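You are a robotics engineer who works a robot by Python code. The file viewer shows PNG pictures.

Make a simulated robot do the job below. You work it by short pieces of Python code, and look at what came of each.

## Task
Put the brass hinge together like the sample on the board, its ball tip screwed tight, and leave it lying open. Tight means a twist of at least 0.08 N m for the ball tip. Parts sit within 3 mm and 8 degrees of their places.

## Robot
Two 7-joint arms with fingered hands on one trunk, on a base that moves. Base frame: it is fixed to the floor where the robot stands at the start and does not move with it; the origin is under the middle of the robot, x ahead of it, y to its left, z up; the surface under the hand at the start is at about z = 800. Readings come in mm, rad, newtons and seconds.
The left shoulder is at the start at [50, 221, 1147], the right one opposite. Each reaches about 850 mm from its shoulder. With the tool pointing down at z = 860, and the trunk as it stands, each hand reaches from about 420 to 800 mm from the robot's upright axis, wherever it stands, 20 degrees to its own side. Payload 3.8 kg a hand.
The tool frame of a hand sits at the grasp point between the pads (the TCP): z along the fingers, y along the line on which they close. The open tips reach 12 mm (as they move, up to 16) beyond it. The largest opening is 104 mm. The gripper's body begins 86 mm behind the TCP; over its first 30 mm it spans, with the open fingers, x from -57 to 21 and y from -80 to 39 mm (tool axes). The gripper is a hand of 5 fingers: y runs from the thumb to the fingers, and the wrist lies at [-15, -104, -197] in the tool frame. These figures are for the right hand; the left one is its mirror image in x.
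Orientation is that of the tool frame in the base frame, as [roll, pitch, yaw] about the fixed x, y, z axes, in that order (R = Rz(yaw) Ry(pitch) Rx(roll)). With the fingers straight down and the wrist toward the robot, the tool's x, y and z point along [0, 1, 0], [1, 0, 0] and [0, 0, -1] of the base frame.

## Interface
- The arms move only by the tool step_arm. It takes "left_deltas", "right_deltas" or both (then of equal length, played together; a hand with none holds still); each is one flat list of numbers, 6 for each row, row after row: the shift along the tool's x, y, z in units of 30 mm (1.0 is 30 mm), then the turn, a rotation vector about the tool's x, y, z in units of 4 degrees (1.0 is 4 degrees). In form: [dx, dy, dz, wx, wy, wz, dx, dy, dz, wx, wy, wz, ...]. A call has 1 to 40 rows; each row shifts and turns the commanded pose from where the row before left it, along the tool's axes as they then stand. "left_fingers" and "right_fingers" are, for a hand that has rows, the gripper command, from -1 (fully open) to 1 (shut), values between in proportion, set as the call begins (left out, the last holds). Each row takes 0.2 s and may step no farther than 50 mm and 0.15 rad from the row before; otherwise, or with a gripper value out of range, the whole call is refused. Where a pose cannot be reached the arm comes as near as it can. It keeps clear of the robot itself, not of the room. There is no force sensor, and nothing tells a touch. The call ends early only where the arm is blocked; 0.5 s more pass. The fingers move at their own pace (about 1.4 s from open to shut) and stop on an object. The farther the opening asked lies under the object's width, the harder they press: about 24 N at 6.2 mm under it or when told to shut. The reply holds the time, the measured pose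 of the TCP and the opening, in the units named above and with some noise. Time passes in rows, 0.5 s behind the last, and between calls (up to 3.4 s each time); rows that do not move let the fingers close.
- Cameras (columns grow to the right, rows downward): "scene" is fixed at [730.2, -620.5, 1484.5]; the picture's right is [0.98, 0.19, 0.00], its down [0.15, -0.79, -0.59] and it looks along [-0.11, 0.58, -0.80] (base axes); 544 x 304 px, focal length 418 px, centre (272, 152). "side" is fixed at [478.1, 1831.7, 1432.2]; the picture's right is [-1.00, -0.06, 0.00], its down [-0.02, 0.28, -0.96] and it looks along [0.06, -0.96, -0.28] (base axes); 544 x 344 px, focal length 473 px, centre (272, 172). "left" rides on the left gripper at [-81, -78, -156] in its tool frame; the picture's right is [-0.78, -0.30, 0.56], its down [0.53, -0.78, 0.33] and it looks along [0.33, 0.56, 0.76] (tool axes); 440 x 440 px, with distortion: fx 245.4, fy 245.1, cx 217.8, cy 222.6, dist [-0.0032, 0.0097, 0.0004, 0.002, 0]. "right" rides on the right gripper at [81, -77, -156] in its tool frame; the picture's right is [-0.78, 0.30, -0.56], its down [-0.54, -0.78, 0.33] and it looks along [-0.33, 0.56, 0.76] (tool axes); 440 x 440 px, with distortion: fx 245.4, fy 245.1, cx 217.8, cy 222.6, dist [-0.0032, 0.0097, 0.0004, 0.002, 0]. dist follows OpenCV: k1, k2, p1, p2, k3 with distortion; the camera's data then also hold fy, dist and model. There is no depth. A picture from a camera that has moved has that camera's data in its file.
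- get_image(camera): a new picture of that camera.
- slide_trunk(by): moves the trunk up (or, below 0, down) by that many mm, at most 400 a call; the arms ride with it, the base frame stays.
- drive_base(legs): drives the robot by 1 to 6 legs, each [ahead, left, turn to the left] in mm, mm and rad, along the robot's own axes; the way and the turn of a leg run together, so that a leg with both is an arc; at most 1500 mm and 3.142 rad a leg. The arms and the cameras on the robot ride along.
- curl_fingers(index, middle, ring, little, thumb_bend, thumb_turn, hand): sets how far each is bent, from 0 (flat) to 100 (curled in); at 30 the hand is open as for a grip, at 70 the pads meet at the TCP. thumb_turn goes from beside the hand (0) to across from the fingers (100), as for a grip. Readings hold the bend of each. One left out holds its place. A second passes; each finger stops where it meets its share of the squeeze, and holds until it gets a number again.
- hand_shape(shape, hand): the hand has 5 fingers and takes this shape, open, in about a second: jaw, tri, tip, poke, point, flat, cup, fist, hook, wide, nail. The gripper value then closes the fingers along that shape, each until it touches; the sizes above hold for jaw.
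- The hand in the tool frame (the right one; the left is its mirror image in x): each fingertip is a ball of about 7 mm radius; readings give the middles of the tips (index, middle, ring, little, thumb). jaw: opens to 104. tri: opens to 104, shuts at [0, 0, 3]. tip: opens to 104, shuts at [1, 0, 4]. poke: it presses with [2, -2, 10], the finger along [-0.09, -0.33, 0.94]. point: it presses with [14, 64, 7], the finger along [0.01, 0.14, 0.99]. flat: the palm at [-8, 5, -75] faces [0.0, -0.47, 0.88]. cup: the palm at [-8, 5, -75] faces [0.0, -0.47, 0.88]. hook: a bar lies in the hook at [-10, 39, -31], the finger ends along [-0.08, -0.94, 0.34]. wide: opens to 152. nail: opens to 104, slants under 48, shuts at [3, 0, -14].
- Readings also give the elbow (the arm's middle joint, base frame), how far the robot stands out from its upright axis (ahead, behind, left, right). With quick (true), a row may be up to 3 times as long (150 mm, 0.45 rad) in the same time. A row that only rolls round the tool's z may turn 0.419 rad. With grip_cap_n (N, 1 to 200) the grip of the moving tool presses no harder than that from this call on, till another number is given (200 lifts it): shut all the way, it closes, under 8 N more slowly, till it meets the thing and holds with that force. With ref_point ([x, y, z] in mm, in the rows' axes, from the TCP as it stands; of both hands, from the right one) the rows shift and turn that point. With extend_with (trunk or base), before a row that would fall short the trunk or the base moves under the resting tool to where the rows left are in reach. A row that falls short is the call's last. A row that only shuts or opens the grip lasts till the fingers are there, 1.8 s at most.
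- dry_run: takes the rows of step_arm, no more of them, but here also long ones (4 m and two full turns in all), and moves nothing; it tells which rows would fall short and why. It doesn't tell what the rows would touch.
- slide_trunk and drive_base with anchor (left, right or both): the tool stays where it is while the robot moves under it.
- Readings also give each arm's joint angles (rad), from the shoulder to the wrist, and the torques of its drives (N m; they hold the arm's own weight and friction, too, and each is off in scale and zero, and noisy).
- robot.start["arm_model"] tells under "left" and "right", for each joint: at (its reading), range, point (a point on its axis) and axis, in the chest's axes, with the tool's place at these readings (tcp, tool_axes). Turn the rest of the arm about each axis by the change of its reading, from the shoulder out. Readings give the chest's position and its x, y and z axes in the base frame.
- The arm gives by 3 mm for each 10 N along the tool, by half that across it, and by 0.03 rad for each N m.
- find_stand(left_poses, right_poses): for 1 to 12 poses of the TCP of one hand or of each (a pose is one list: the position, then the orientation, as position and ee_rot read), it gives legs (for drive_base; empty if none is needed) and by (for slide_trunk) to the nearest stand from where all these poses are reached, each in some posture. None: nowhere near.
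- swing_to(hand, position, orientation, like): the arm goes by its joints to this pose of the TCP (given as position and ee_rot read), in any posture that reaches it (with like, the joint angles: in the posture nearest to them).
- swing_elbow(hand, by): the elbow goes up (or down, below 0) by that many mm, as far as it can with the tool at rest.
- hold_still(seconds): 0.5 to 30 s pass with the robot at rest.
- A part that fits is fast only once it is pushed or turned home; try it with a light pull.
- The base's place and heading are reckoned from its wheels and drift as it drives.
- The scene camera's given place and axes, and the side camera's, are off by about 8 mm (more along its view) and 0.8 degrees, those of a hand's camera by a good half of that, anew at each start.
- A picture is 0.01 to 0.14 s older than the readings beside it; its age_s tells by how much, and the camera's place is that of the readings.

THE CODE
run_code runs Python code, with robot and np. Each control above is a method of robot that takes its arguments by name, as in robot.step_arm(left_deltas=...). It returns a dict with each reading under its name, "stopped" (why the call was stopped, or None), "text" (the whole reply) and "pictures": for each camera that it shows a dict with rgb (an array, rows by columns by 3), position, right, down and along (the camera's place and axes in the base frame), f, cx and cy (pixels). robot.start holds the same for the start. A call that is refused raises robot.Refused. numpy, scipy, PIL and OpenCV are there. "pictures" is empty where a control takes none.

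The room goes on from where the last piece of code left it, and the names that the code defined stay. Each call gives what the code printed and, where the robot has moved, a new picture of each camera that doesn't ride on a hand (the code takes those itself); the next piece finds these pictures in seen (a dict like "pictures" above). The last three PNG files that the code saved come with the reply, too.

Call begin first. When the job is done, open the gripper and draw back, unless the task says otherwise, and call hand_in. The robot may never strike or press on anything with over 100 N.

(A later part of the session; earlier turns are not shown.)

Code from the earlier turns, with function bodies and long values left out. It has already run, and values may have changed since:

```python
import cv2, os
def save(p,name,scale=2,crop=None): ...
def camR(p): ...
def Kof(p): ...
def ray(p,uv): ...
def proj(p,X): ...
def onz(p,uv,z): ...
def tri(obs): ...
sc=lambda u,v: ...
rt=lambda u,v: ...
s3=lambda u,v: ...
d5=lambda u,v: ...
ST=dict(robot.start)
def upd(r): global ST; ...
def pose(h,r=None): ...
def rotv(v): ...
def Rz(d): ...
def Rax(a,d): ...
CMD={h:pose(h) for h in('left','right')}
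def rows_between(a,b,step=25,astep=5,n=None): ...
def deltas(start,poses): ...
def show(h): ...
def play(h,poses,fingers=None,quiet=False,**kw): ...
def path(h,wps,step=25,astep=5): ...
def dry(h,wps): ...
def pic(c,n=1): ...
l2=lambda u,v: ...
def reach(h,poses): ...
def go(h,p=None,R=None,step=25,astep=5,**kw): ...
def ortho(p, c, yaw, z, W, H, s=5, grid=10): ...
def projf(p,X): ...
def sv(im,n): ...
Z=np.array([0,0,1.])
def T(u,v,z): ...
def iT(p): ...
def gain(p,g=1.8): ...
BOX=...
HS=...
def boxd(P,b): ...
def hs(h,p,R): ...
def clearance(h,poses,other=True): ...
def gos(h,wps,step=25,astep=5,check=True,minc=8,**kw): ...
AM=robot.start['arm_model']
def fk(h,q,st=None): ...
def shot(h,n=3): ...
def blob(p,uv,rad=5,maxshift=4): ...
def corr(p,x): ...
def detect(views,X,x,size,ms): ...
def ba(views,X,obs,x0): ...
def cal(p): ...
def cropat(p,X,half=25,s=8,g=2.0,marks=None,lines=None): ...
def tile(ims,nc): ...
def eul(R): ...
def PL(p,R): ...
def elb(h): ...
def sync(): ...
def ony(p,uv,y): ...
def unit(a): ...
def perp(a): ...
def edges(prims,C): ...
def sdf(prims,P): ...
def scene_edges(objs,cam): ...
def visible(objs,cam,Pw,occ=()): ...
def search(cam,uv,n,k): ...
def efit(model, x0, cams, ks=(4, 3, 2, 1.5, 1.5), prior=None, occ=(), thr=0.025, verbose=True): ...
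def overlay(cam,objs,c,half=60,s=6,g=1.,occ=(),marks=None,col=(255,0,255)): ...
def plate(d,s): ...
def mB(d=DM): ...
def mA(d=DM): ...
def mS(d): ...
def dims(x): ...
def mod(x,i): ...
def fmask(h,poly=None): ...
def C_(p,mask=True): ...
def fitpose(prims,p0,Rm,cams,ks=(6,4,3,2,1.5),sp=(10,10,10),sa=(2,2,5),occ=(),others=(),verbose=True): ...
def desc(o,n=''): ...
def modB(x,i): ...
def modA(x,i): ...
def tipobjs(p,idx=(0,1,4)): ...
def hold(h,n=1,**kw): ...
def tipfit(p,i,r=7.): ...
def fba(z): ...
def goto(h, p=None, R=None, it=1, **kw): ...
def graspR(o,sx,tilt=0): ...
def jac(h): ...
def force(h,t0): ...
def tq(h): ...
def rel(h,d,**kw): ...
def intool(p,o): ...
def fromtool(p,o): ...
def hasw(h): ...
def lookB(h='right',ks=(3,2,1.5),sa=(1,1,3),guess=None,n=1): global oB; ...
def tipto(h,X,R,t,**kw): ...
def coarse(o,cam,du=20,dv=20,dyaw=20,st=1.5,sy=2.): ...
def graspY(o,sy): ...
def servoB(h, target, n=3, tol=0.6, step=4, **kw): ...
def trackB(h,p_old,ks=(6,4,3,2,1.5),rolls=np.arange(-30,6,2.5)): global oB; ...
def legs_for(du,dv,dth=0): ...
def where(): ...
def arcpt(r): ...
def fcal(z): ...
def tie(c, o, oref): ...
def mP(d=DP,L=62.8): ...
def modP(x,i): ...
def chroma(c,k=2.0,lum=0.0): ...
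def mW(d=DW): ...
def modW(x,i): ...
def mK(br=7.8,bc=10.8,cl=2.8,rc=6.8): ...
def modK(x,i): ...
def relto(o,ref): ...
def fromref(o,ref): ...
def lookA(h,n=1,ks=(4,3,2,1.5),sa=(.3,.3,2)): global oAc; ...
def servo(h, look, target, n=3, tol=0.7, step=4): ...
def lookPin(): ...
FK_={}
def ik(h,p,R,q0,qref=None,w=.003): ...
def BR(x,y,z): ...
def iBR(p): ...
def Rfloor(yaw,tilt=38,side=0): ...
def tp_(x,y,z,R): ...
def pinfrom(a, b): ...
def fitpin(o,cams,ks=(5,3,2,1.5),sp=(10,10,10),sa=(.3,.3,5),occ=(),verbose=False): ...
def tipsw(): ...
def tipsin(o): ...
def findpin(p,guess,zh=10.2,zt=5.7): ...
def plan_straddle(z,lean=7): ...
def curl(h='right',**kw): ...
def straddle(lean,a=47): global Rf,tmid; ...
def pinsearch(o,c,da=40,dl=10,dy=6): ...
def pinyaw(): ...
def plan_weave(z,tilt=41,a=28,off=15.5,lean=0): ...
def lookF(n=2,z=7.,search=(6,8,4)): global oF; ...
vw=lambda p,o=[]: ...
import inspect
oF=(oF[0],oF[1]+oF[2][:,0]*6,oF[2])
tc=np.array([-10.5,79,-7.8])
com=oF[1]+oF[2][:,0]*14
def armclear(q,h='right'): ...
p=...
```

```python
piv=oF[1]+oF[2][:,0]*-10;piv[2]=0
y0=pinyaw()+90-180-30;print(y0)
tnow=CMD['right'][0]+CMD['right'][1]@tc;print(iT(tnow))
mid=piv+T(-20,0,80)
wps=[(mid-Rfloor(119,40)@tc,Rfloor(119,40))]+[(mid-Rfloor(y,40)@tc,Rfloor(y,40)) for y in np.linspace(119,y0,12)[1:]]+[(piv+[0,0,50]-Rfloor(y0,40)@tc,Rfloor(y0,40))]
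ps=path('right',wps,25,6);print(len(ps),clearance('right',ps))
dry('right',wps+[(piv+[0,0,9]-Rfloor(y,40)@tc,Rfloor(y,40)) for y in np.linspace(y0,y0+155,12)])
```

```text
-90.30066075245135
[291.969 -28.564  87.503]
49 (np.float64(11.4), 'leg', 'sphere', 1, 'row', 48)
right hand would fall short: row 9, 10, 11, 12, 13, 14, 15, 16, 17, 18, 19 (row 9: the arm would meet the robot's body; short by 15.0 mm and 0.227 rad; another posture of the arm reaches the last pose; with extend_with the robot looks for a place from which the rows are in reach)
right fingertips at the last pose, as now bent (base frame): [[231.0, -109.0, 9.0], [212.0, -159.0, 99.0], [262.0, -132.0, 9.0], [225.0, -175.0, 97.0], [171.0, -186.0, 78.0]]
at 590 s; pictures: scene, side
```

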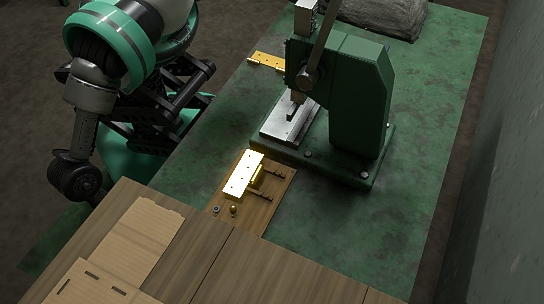

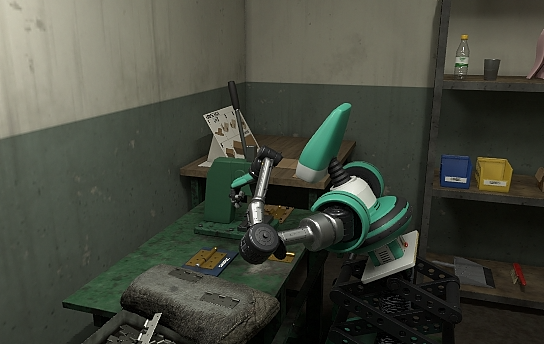

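```python
import re
def dryq(h,wps):
    r=robot.dry_run(**{h+'_deltas':deltas(CMD[h],wps)});t=r['text'].split('\n')[0]
    if t.startswith('every row'): return 'ok'
    m=re.search(r'row ([\d, ]+) \((row \d+: [^;]*; short by [\d.]+ mm and [\d.]+ rad)',t);return (m.group(1),m.group(2)) if m else t[:200]
for x,y in [(190,-345),(190,-365),(215,-330),(215,-350),(240,-315),(240,-335),(265,-300),(265,-320),(290,-270),(290,-290),(310,-240)]:
    c=BR(x,y,0)
    wps=[(c+[0,0,60]-Rfloor(yw,40)@tc,Rfloor(yw,40)) for yw in np.arange(120,-101,-20)]+[(c+[0,0,9]-Rfloor(yw,40)@tc,Rfloor(yw,40)) for yw in np.arange(-100,81,20)]
    print(x,y,round(np.hypot(x,y)),dryq('right',wps))
```

```text
190 -345 394 ('9, 10, 11, 12, 13, 14, 15, 16, 17', "row 9: the arm would meet the robot's body; short by 14.0 mm and 0.209 rad")
190 -365 411 ok
215 -330 394 ('9, 10, 11, 12, 13, 14, 15, 16, 17', "row 9: the arm would meet the robot's body; short by 19.0 mm and 0.279 rad")
215 -350 411 ok
240 -315 396 ('9, 10, 11, 12, 13, 14, 15, 16, 17', "row 9: the arm would meet the robot's body; short by 22.0 mm and 0.332 rad")
240 -335 412 ok
265 -300 400 ('9, 10, 11, 12', "row 9: the arm would meet the robot's body; short by 21.0 mm and 0.297 rad")
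265 -320 415 ok
290 -270 396 ('8, 9, 10, 11, 12, 13, 14, 15, 16, 17, 18', "row 8: the arm would meet the robot's body; short by 9.0 mm and 0.14 rad")
290 -290 410 ok
310 -240 392 ('8, 9, 10, 11, 12, 13, 14, 15, 16, 17, 18', "row 8: the arm would meet the robot's body; short by 21.0 mm and 0.314 rad")
at 590 s; pictures: scene, side
```

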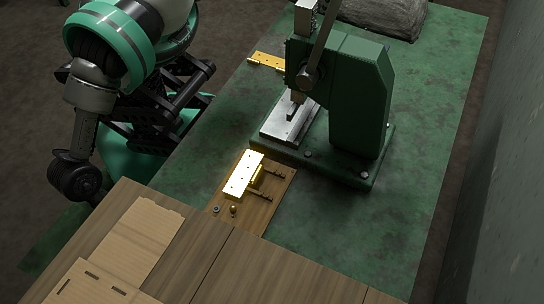

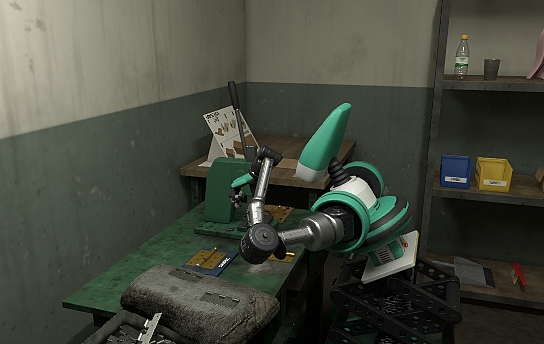

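```python
def moverel(du,dv):
    r=upd(robot.drive_base(legs=[legs_for(du,dv)]));sync();b=ST['robot x, y, heading'];print('base',iT(np.array([b[0],b[1],0])).round(1),np.degrees(b[2]).round(2))
b=iBR(piv);print(b)
moverel(b[0]-240,b[1]+338)
print(iBR(piv))
mid=piv+T(-15,-10,80)
wps=[(mid-Rfloor(119,40)@tc,Rfloor(119,40))]+[(mid-Rfloor(y,40)@tc,Rfloor(y,40)) for y in np.linspace(119,y0,12)[1:]]+[(piv+[0,0,55]-Rfloor(y0,40)@tc,Rfloor(y0,40))]
print(dryq('right',wps+[(piv+[0,0,9]-Rfloor(y,40)@tc,Rfloor(y,40)) for y in np.linspace(y0,y0+155,12)]))
gos('right',wps[:7],25,6);elb('right')
gos('right',wps[7:],25,6,minc=5);elb('right')
p=lookF(3,search=(12,12,6))
sv(tile([overlay(C_(p,False),[oF],oF[1],75,6,2.2),cv2.resize(gain(p,2.2)['rgb'],None,fx=2,fy=2,interpolation=cv2.INTER_CUBIC)],2),'a.png')
```

```text
[ 195.585 -339.574    0.   ]
base [ 36.1 281.    0. ] -15.18
[ 231.982 -333.945    0.   ]
ok
right pos [ 165.1 -104.   127.3] err [0.807 0.824 2.495] aerr [0.29  0.324 0.207] w 104.5 q [ 0.075  0.667 -0.555  1.216  0.541 -0.562  0.243] t 597.3
right shoulder [186.  63. 870.] elbow [ 101. -105.  645.] wrist [234. -70. 345.] arm clearance (103.7, 'bar')
right pos [271.6 -60.4 100.7] err [0.159 0.108 0.895] aerr [ 0.106 -0.148  0.232] w 104.4 q [ 0.101  0.218 -0.016  1.066  0.408 -0.651  1.346] t 602.2
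right shoulder [186.  63. 870.] elbow [ 92.   1. 599.] wrist [262. -35. 319.] arm clearance (83.1, 'leg')
  pin score 3.12
  pin p [273.95 -45.63   7.  ] yaw 29.28 pitch 1.92 roll -0.09
  tips in pin [[9.1, -11.9, 49.7], [11.7, 25.5, 142.8], [-25.8, 4.9, 49.5]] z [ 57.  150.1  55.6] [15.0, 100.0, 15.0]
at 603 s; pictures: scene, side, a.png
```

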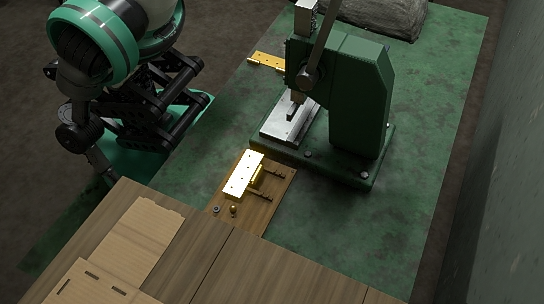

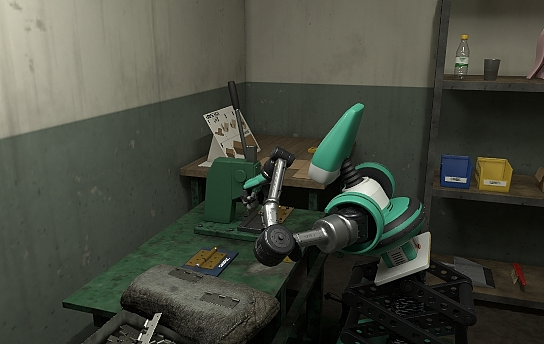

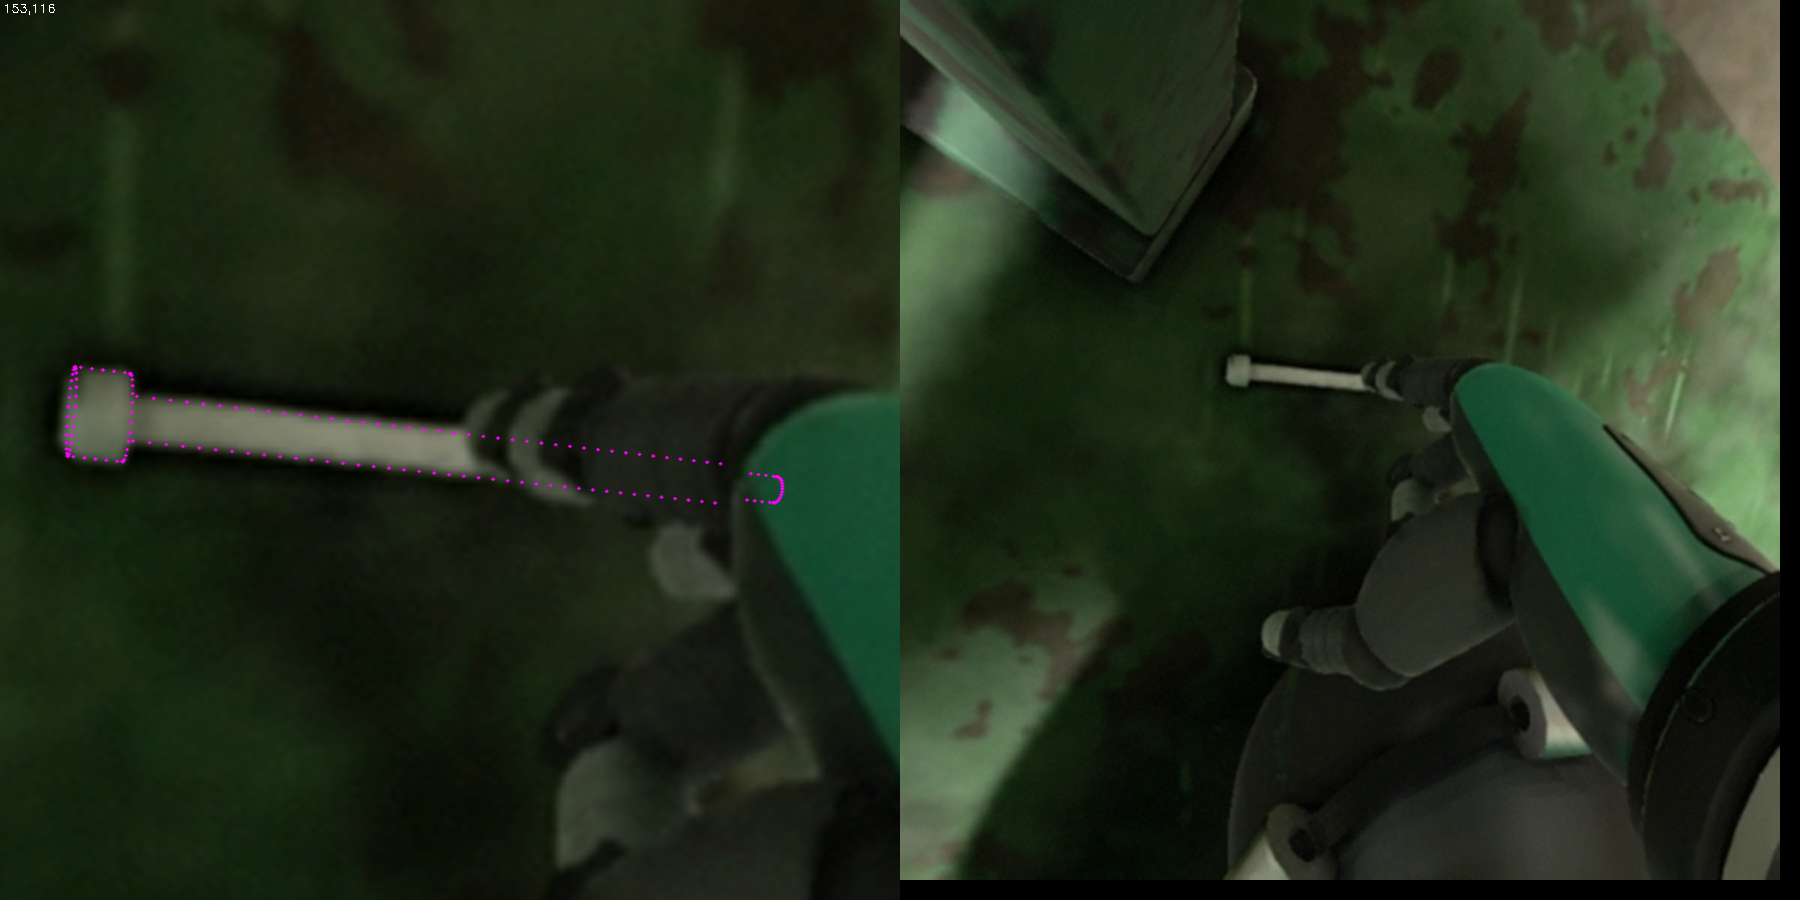

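```python
c=C_(p,False)
for uv,z in [((1133-900)/2-.25,279/2-.25),0],[((1257-900)/2-.25,80/2-.25),20],[((1132-900)/2-.25,272/2-.25),20],[((1150-900)/2-.25,234/2-.25),20]:
    print(iT(onz(c,uv,z)))
tips=np.array(ST['right_fingertips']);tc=(tips[0]+tips[2])/2
piv=oF[1]+oF[2][:,0]*-14;piv[2]=0;y0=pinyaw()-90-49
R=Rfloor(y0,40)
print(clearance('right',[(piv+[0,0,9]-R@tc,R)]),dryq('right',[(piv+[0,0,9]-Rfloor(y,40)@tc,Rfloor(y,40)) for y in np.linspace(y0,y0+165,12)]))
goto('right',piv+[0,0,24]-R@tc,R,minc=4)
p=lookF(3,search=None)
sv(tile([overlay(C_(p,False),[oF],oF[1],75,6,2.2)],1),'a.png')
```

```text
[400.454 -18.868   0.   ]
[ 401.241 -125.175   20.   ]
[399.511 -21.894  20.   ]
[402.175 -41.037  20.   ]
(np.float64(13.6), 'leg', 'sphere', 1, 'row', 0) ok
right pos [285.7 -71.1  69.8] err [ 0.287 -0.155  1.297] aerr [-0.355  0.246 -0.115] w 104.4 q [ 0.241  0.187 -0.019  0.806  0.438 -0.524  1.604] t 604.5
  pin p [274.42 -46.22   7.  ] yaw 29.71 pitch 1.93 roll -0.10
  tips in pin [[-0.3, -13.3, 19.3], [15.9, 22.3, 111.8], [-27.2, 14.5, 19.0]] z [ 26.3 119.2  25.1] [15.0, 100.0, 15.0]
at 605 s; pictures: scene, side, a.png
```

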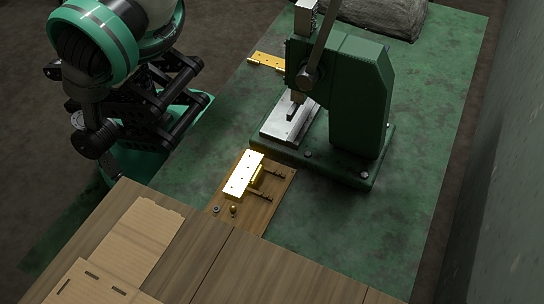

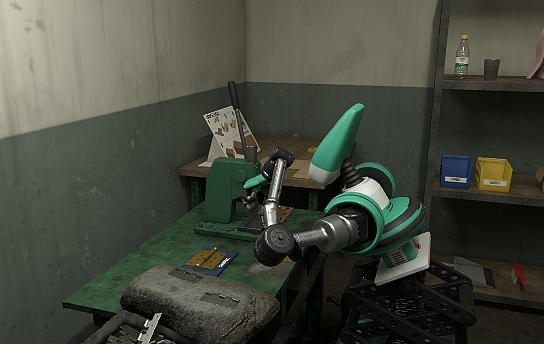

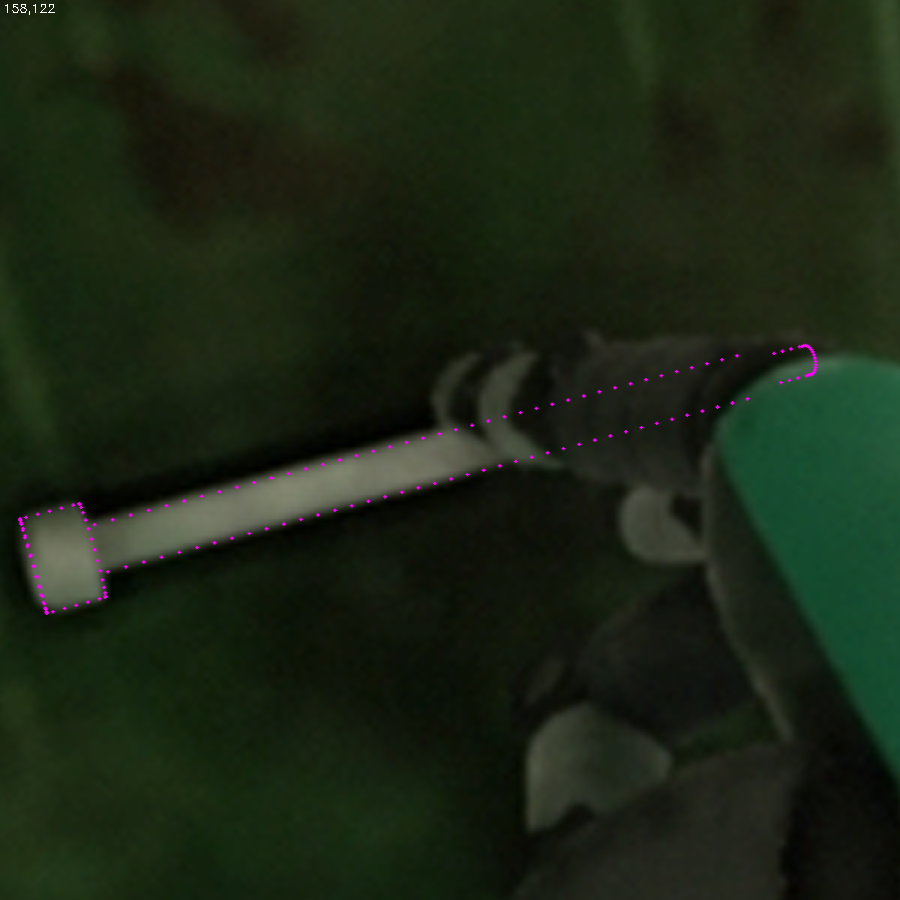

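```python
def cpl(y,z=8.): R=Rfloor(y,40);return (piv+[0,0,z]-R@tc,R)
goto('right',*cpl(y0,8.5),check=False,step=8)
print(tipsw()[[0,2],2])
gos('right',[cpl(y) for y in np.arange(y0+5,y0+66,5)],check=False,astep=3)
print(tipsw()[[0,2],2])
oF=(oF[0],piv+Rz(52)@(oF[1]-piv),Rz(52)@oF[2])
p=lookF(2,search=(12,8,12))
sv(tile([overlay(C_(p,False),[oF],oF[1],90,5,2.2)],1),'a.png')
```

```text
right pos [282.9 -72.   51.6] err [-2.513 -1.055 -1.403] aerr [0.17  0.3   0.057] w 104.4 q [ 0.363  0.18  -0.038  0.569  0.555 -0.428  1.47 ] t 606.6
[7.719 6.676]
right pos [217.4 -60.8  53.4] err [ 1.681 -4.279  0.897] aerr [-0.039 -0.222 -0.028] w 95.3 q [ 0.356  0.328 -0.461  0.599  0.728 -0.386  0.607] t 612.3
[8.236 8.474]
  pin score 3.22
  pin p [265.13 -36.82   7.  ] yaw 83.65 pitch 1.95 roll -0.07
  tips in pin [[-2.8, -14.8, 1.9], [5.1, 24.7, 95.7], [-32.7, 10.0, 2.8]] z [  8.8 102.8   8.7] [14.0, 100.0, 17.0]
at 613 s; pictures: scene, side, a.png
```

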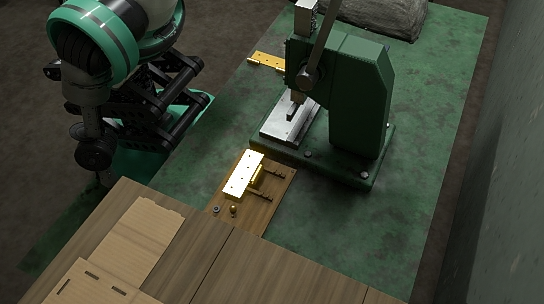

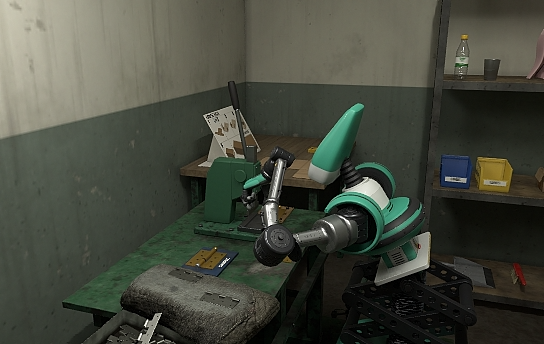

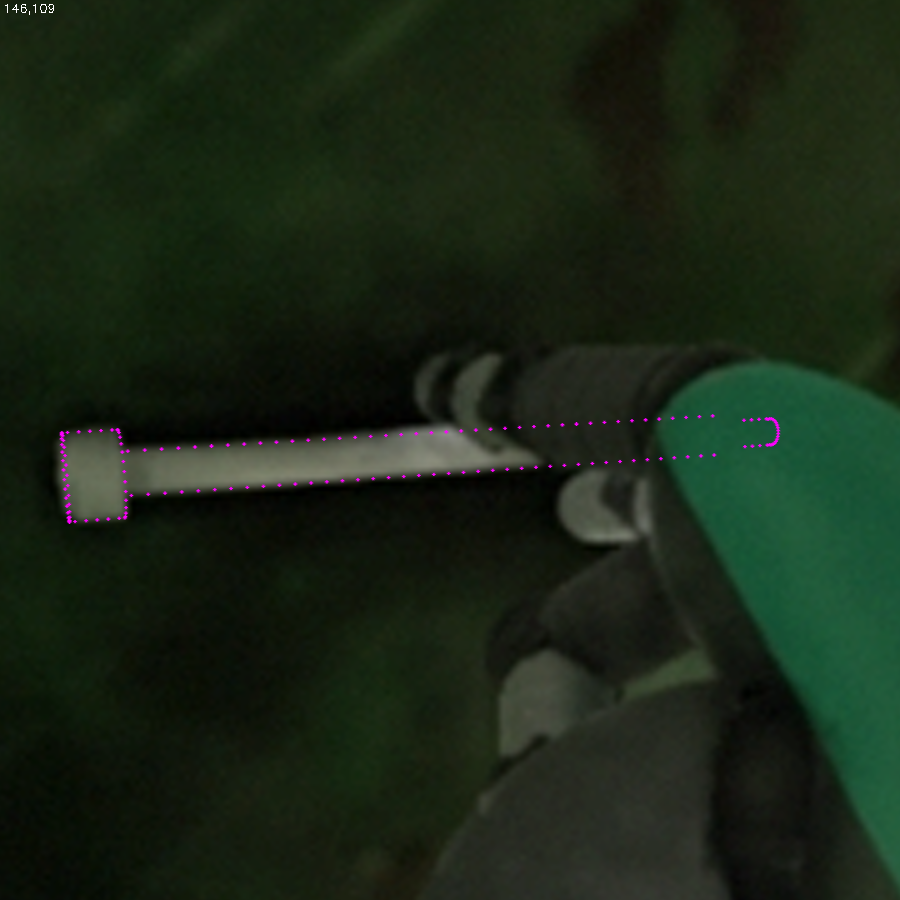

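```python
y1=y0+65
gos('right',[cpl(y,8.3) for y in np.arange(y1+5,y1+51,5)],check=False,astep=3)
oF=(oF[0],piv+Rz(50)@(oF[1]-piv),Rz(50)@oF[2])
p1=lookF(2,search=(12,8,12));o1=oF
y1+=50;d=176-pinyaw()%360;print(d)
assert 30<d<60
gos('right',[cpl(y,8.3) for y in np.linspace(y1,y1+d,10)[1:]],check=False,astep=3);y1+=d
oF=(oF[0],piv+Rz(d)@(oF[1]-piv),Rz(d)@oF[2])
p=lookF(2,search=(12,8,12))
sv(tile([overlay(C_(p1,False),[o1],o1[1],90,5,2.2),overlay(C_(p,False),[oF],oF[1],90,5,2.2)],2),'a.png')
```

```text
right pos [176.5 -98.2  53.3] err [-0.196 -1.542  0.497] aerr [ 0.314 -0.201  0.106] w 110.2 q [ 0.408  0.412 -0.731  0.565  0.846 -0.328 -0.126] t 617.3
  pin score 3.68
  pin p [254.51 -40.94   7.  ] yaw 124.07 pitch 1.97 roll -0.08
  tips in pin [[1.7, -10.6, 2.8], [5.6, 31.7, 96.9], [-31.8, 9.9, 4.6]] z [  9.8 104.   10.5] [14.0, 100.0, 15.0]
51.92703531962624
right pos [ 182.2 -156.1   54.2] err [-1.332 -1.855  1.397] aerr [ 0.426 -0.041  0.432] w 106.3 q [ 0.51   0.449 -1.002  0.501  0.981 -0.264 -0.93 ] t 622.1
  pin score 3.35
  pin p [246.42 -48.28   7.  ] yaw -177.65 pitch 1.99 roll -0.02
  tips in pin [[4.8, -7.7, 3.3], [9.2, 34.3, 96.3], [-24.3, 10.5, 4.5]] z [ 10.4 103.6  10.7] [16.0, 100.0, 15.0]
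at 623 s; pictures: scene, side, a.png
```

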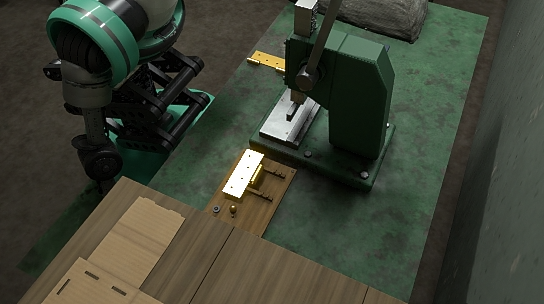

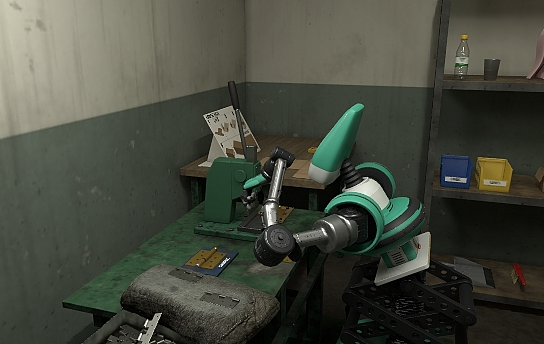

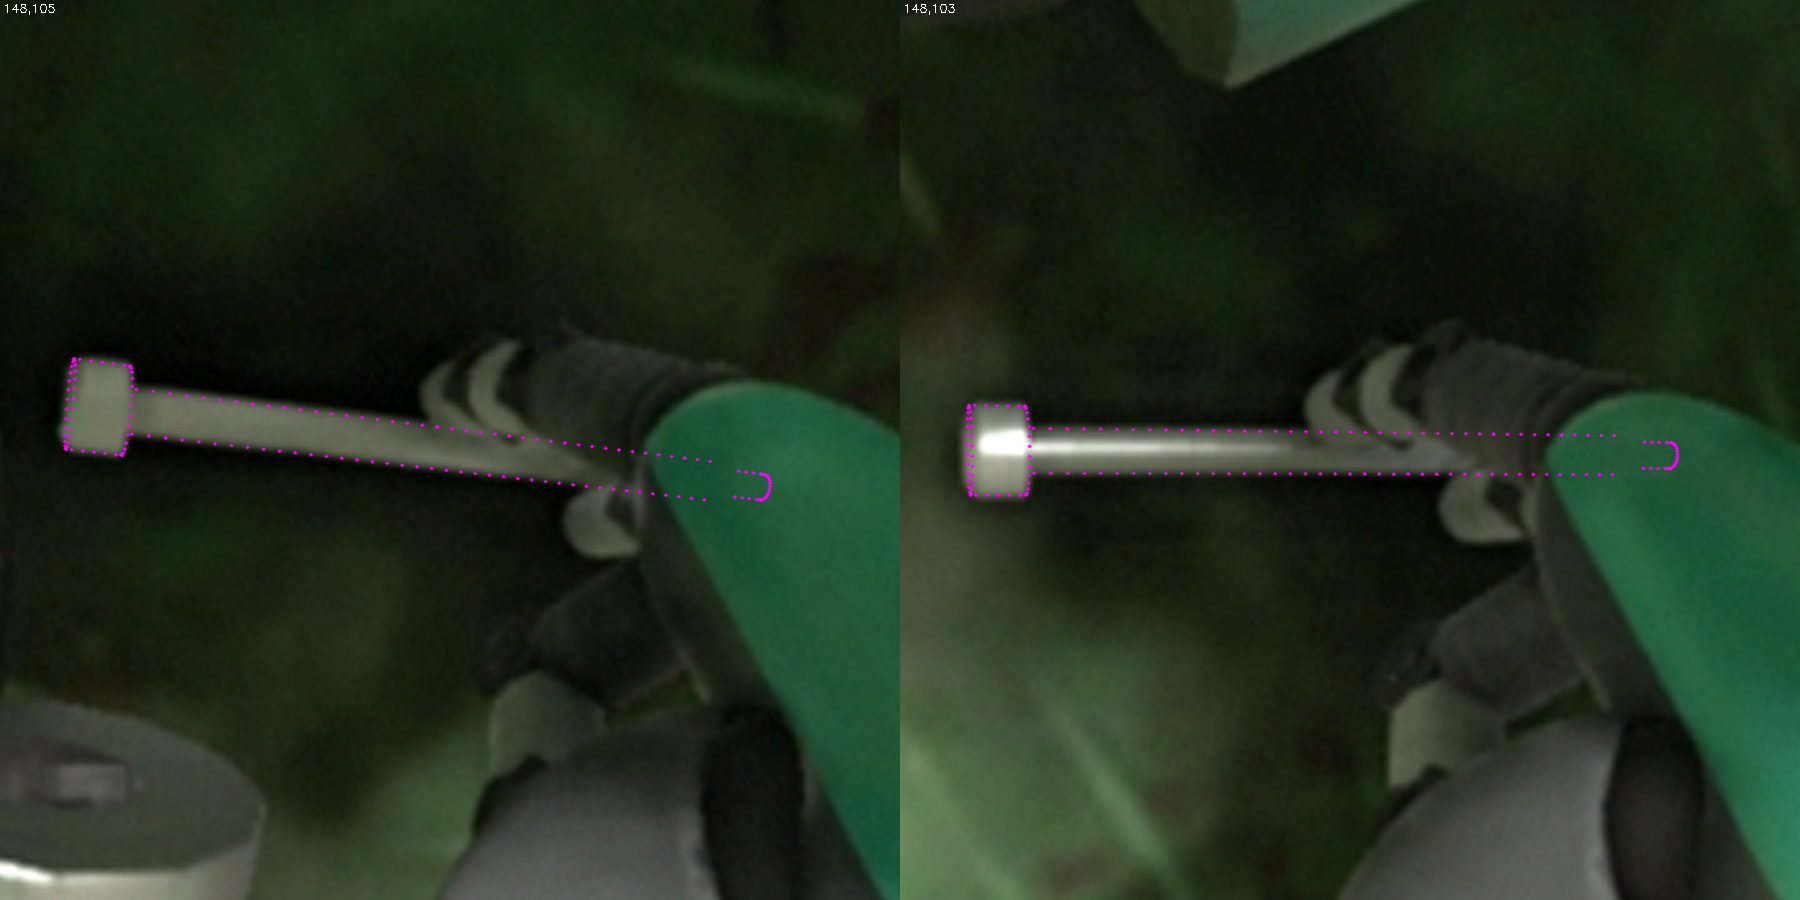

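```python
gos('right',[cpl(y1-12,8.8)],check=False,astep=3)
gos('right',[cpl(y1-12,20),cpl(y1-12,70)],check=False,step=10)
curl(index=0,middle=0,ring=25,little=100,thumb_bend=68)
upd(robot.hold_still(seconds=2))
print(ST['right_bend'],ST['right_fingertips'])
p=lookF(2,search=(8,12,10))
sv(tile([overlay(C_(p,False),[oF],oF[1],90,5,2.2)],1),'a.png')
def Rs(yaw,t,rho):
    # hand over the floor: yaw, tilt t, and lean rho away from the side that tool x points to
    R=Rfloor(yaw,t);hx=R[:,0];ax=np.cross(Z,hx)
    return Rax(ax,-rho)@R
R=Rs(-90,28,10);print(iT(R[:,0]),(np.array(ST['right_fingertips'])@R.T)[:,2])
```

```text
right pos [ 176.  -143.1   53.4] err [-1.304 -1.221  0.097] aerr [0.263 0.118 0.057] w 105.3 q [ 0.482  0.445 -0.932  0.52   0.923 -0.284 -0.721] t 623.9
right pos [ 177.3 -143.8  115. ] err [-0.004 -1.921  0.497] aerr [0.156 0.188 0.229] w 105.4 q [ 0.269  0.735 -0.85   1.127  0.538 -0.492 -0.246] t 625.8
[0.0, 19.0, 25.0, 100.0, 67.0, 97.0] [[11.6, 96.0, -24.8], [-10.8, 77.8, -6.7], [-28.4, 66.8, -1.9], [-36.2, -8.6, -66.7], [6.2, -12.4, 3.2]]
  pin score 3.65
  pin p [246.21 -48.17   7.  ] yaw -176.65 pitch 1.99 roll -0.02
  tips in pin [[-15.9, -26.2, 65.7], [-17.5, 3.8, 60.5], [-15.1, 28.3, 66.8]] z [72.1 66.9 73.2] [0.0, 15.0, 25.0]
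[0.985 0.    0.174] [-20.806 -33.714 -34.164  55.688   4.027]
at 630 s; pictures: scene, side, a.png
```

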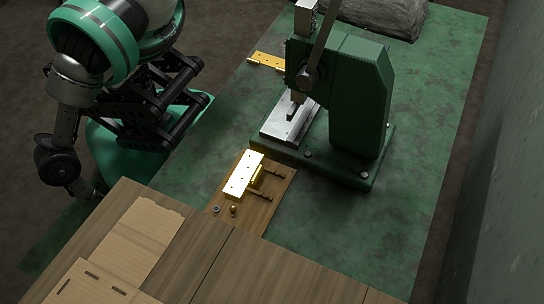

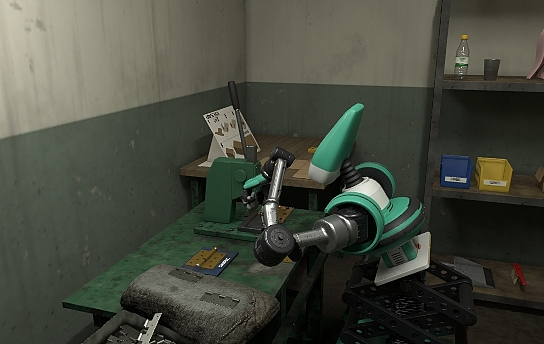

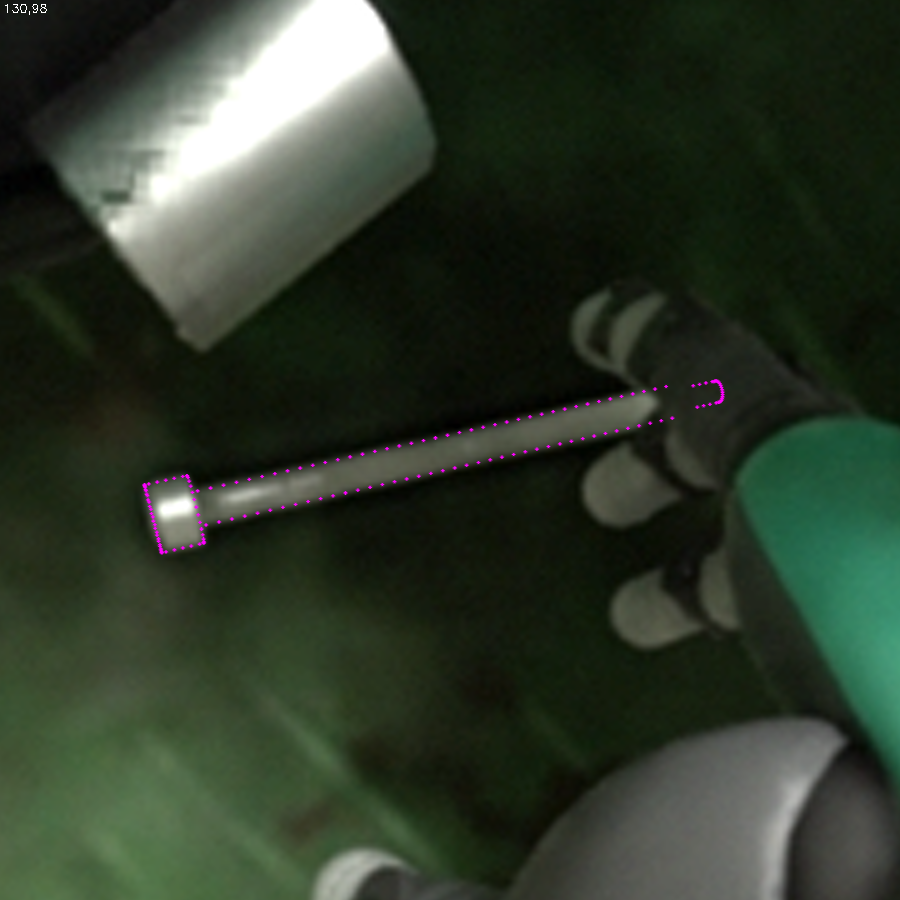

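```python
upd(robot.hold_still(seconds=1.5));print(ST['right_bend'],ST['right_fingertips'])
tr=np.array(ST['right_fingertips'][2])
for t,rho in[(28,10),(30,12),(26,8),(30,8)]:
    R=Rs(-90,t,rho);print(t,rho,(np.array(ST['right_fingertips'])@R.T)[:3,2].round(1))
trc=np.array([-25,-11,-21.])
for x,y in [(190,-345),(190,-360),(215,-330),(215,-345),(215,-360),(240,-315),(240,-330),(240,-345),(265,-300),(265,-315),(265,-330),(290,-280),(290,-300)]:
    c=BR(x,y,0);c0=BR(235,-345,80)
    wps=[(c0-Rfloor(yw,40)@tr,Rfloor(yw,40)) for yw in np.arange(40,-91,-26)]
    R=Rs(-90,28,10);wps+=[(c+[0,0,40]-R@tr,R),(c+[0,0,9]-R@tr,R),(c+[0,0,40]-R@tr,R)]
    R=Rs(-90,12,0);wps+=[(c+T(15,0,72)-R@trc,R)]
    print(x,y,round(np.hypot(x,y)),dryq('right',wps))
```

```text
[0.0, 3.0, 25.0, 100.0, 40.0, 98.0] [[11.6, 96.0, -24.8], [-11.3, 101.9, -15.7], [-28.4, 66.8, -1.9], [-36.2, -8.6, -66.7], [5.6, -9.7, 2.7]]
28 10 [-20.8 -35.4 -34.2]
30 12 [-23.5 -38.9 -37. ]
26 8 [-18.  -31.8 -31.3]
30 8 [-24.7 -38.6 -35.4]
190 -345 394 ok
190 -360 407 ok
215 -330 394 ok
215 -345 407 ok
215 -360 419 ok
240 -315 396 ok
240 -330 408 ok
240 -345 420 ok
265 -300 400 ok
265 -315 412 ok
265 -330 423 ok
290 -280 403 ok
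290 -300 417 ('10', 'row 10: the arm is stretched; short by 5.0 mm and 0.017 rad')
at 632 s; pictures: scene, side
```

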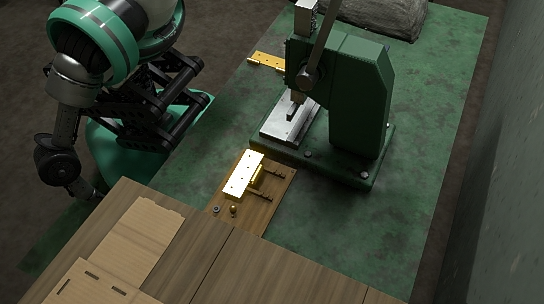

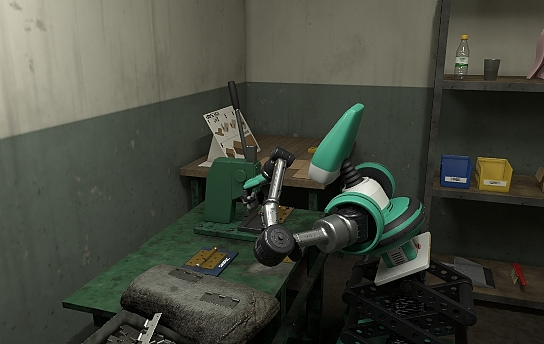

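```python
b=ST['robot x, y, heading'];b=iT(np.array([b[0],b[1],0]))
moverel(-30-b[0],295-b[1])
c0=BR(225,-352,80)
wps=[(c0-Rfloor(yw,40)@tr,Rfloor(yw,40)) for yw in np.arange(40,-91,-26)]
RS=Rs(-88,27,10)
face=oF[1]+oF[2][:,0]*72.5
tg=face+oF[2][:,0]*16;tg[2]=32
wps+=[(tg+[0,0,30]-RS@tr,RS),(tg-RS@tr,RS)]
print(iBR(tg))
gos('right',wps,25,6);elb('right')
print(ST['right_bend'],ST['right_fingertips'])
p=lookF(3,search=(12,12,8))
sv(tile([overlay(C_(p,False),[oF],oF[1]+oF[2][:,0]*20,90,5,2.2),cv2.resize(gain(p,2.2)['rgb'],None,fx=2,fy=2,interpolation=cv2.INTER_CUBIC)],2),'a.png')
```

```text
base [-33.5 299.2   0. ] -15.41
[ 193.934 -351.185   32.   ]
right pos [174.4 -38.7  63.9] err [-0.316  0.035 -1.23 ] aerr [-0.219 -0.036  0.244] w 92.3 q [ 0.115  0.058  0.15   0.82  -0.173 -0.215  1.607] t 640.3
right shoulder [119.  78. 870.] elbow [ 26.  57. 592.] wrist [124.  10. 281.] arm clearance (219.4, 'bar')
[0.0, 0.0, 25.0, 100.0, 39.0, 98.0] [[11.6, 96.0, -24.8], [-11.0, 106.1, -19.8], [-28.4, 66.8, -1.9], [-36.2, -8.6, -66.7], [7.1, -7.1, 1.4]]
  pin score 4.19
  pin p [245.9  -46.25   7.  ] yaw -176.89 pitch 2.02 roll -0.02
  tips in pin [[52.0, 39.6, 36.4], [72.4, 46.0, 22.9], [89.1, 2.6, 21.0]] z [45.2 32.4 31.1] [0.0, 0.0, 25.0]
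at 641 s; pictures: scene, side, a.png
```

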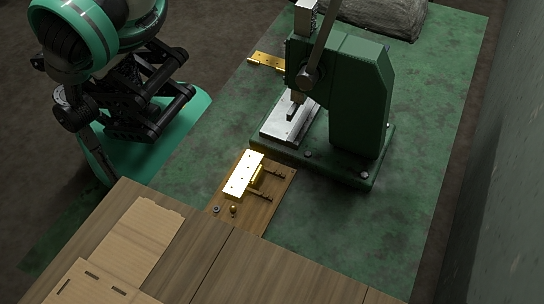

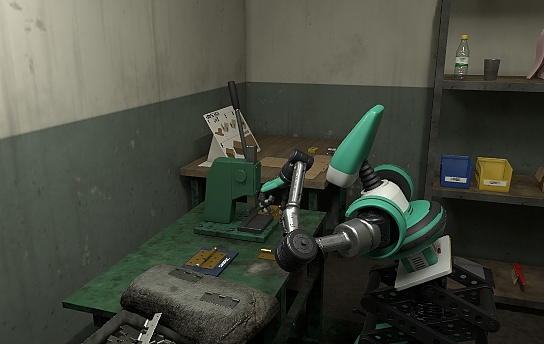

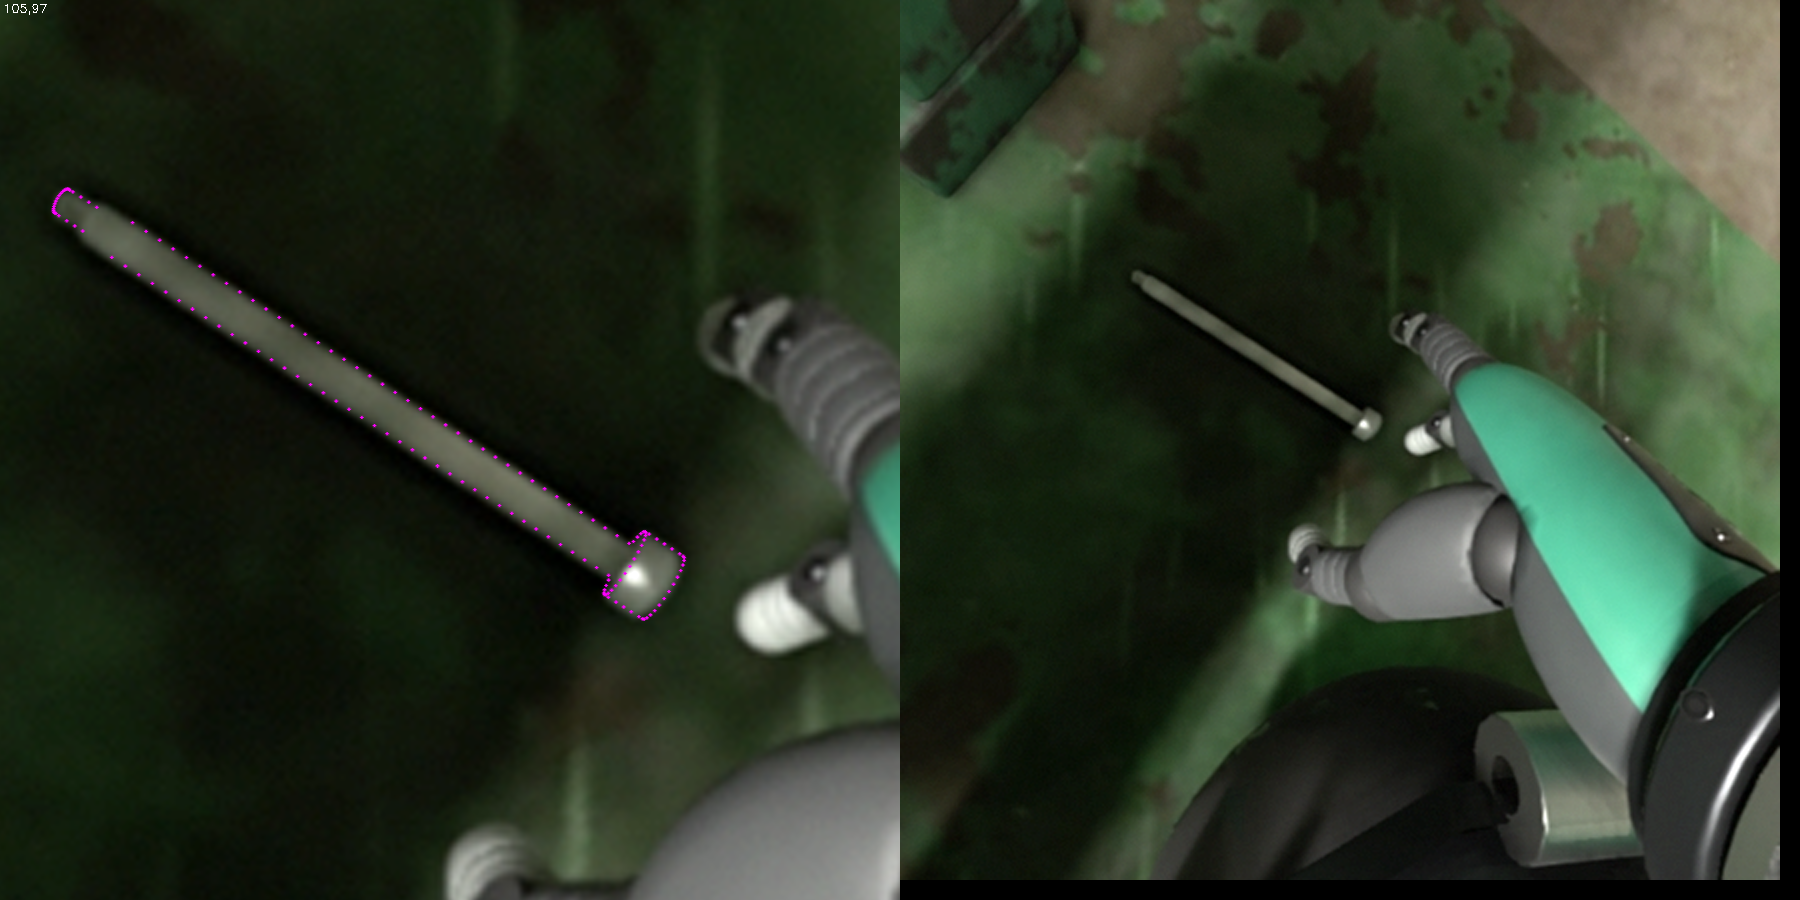

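```python
def ringw(): return tipsw()[2]
def ringto(t,R=None,**kw):
    R=CMD['right'][1] if R is None else R;kw.setdefault('check',False)
    return go('right',t-R@tr,R,quiet=True,**kw)
def ringrel(d,**kw):
    kw.setdefault('check',False);return go('right',CMD['right'][0]+d,None,quiet=True,**kw)
def lookR(n=2,search=(6,6,4),z=7.):
    global oF
    p=shot('right',n);c=C_(p,False);oF=(oF[0],oF[1]*[1,1,0]+[0,0,z],oF[2])
    if search: oF=pinsearch(oF,c,*search)
    oF=fitpin(oF,[c],ks=(2,1.5),sp=(2,2,.02))
    print('  pin tip',iT(oF[1]-oF[2][:,0]*69.8).round(1),'yaw %.1f'%(pinyaw()%360),'ring in pin',tipsin(oF)[2],'z',tipsw()[1:3,2].round(1),'ring tool',ST['right_fingertips'][2],'t',ST['clock']);return p
ax=unit(oF[2][:,0]*[1,1,0]);face=oF[1]+oF[2][:,0]*72.5
tg=face+ax*14;tg[2]=10
ringto(tg,RS,step=10);p=lookR()
ims=[]
for i in range(4):
    ax=unit(oF[2][:,0]*[1,1,0]);r=tipsin(oF)[2];lat=np.cross(Z,ax)
    d=-lat*r[1]*.8+Z*(9.5-ringw()[2])*.8
    if i==0: ringrel(d);d=0*d
    ringrel(d-ax*12,step=4)
    oF=(oF[0],oF[1]-ax*max(0,12-(r[0]-79)),oF[2]);p=lookR()
    ims.append(overlay(C_(p,False),[oF],oF[1]+oF[2][:,0]*10,80,4,2.2))
sv(tile(ims,2),'a.png');print(iBR(ringw()))
```

```text
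pin score 4.14
  pin tip [317.  -41.4   4.5] yaw 183.1 ring in pin [88.7  0.5  8.2] z [19.7 18.4] ring tool [-28.4, 66.8, -1.9] t 642.4
  pin score 3.23
  pin tip [318.5 -42.6   4.5] yaw 183.2 ring in pin [77.7  0.4  7.9] z [18.9 17.6] ring tool [-28.4, 66.8, -1.9] t 644.2
  pin score 3.37
  pin tip [331.3 -43.7   4.5] yaw 182.3 ring in pin [78.  -0.   2.3] z [13.7 12. ] ring tool [-28.2, 67.0, -1.5] t 645.9
  pin score 3.51
  pin tip [343.7 -41.2   4.5] yaw 183.1 ring in pin [77.2  0.3 -1.4] z [9.6 8.3] ring tool [-28.6, 66.7, -1.9] t 647.6
  pin score 3.43
  pin tip [355.  -41.9   4.5] yaw 182.9 ring in pin [78.9 -1.1  0.7] z [11.7 10.4] ring tool [-28.9, 66.8, -2.1] t 649.3
[ 242.455 -345.813   10.441]
at 649 s; pictures: scene, side, a.png
```

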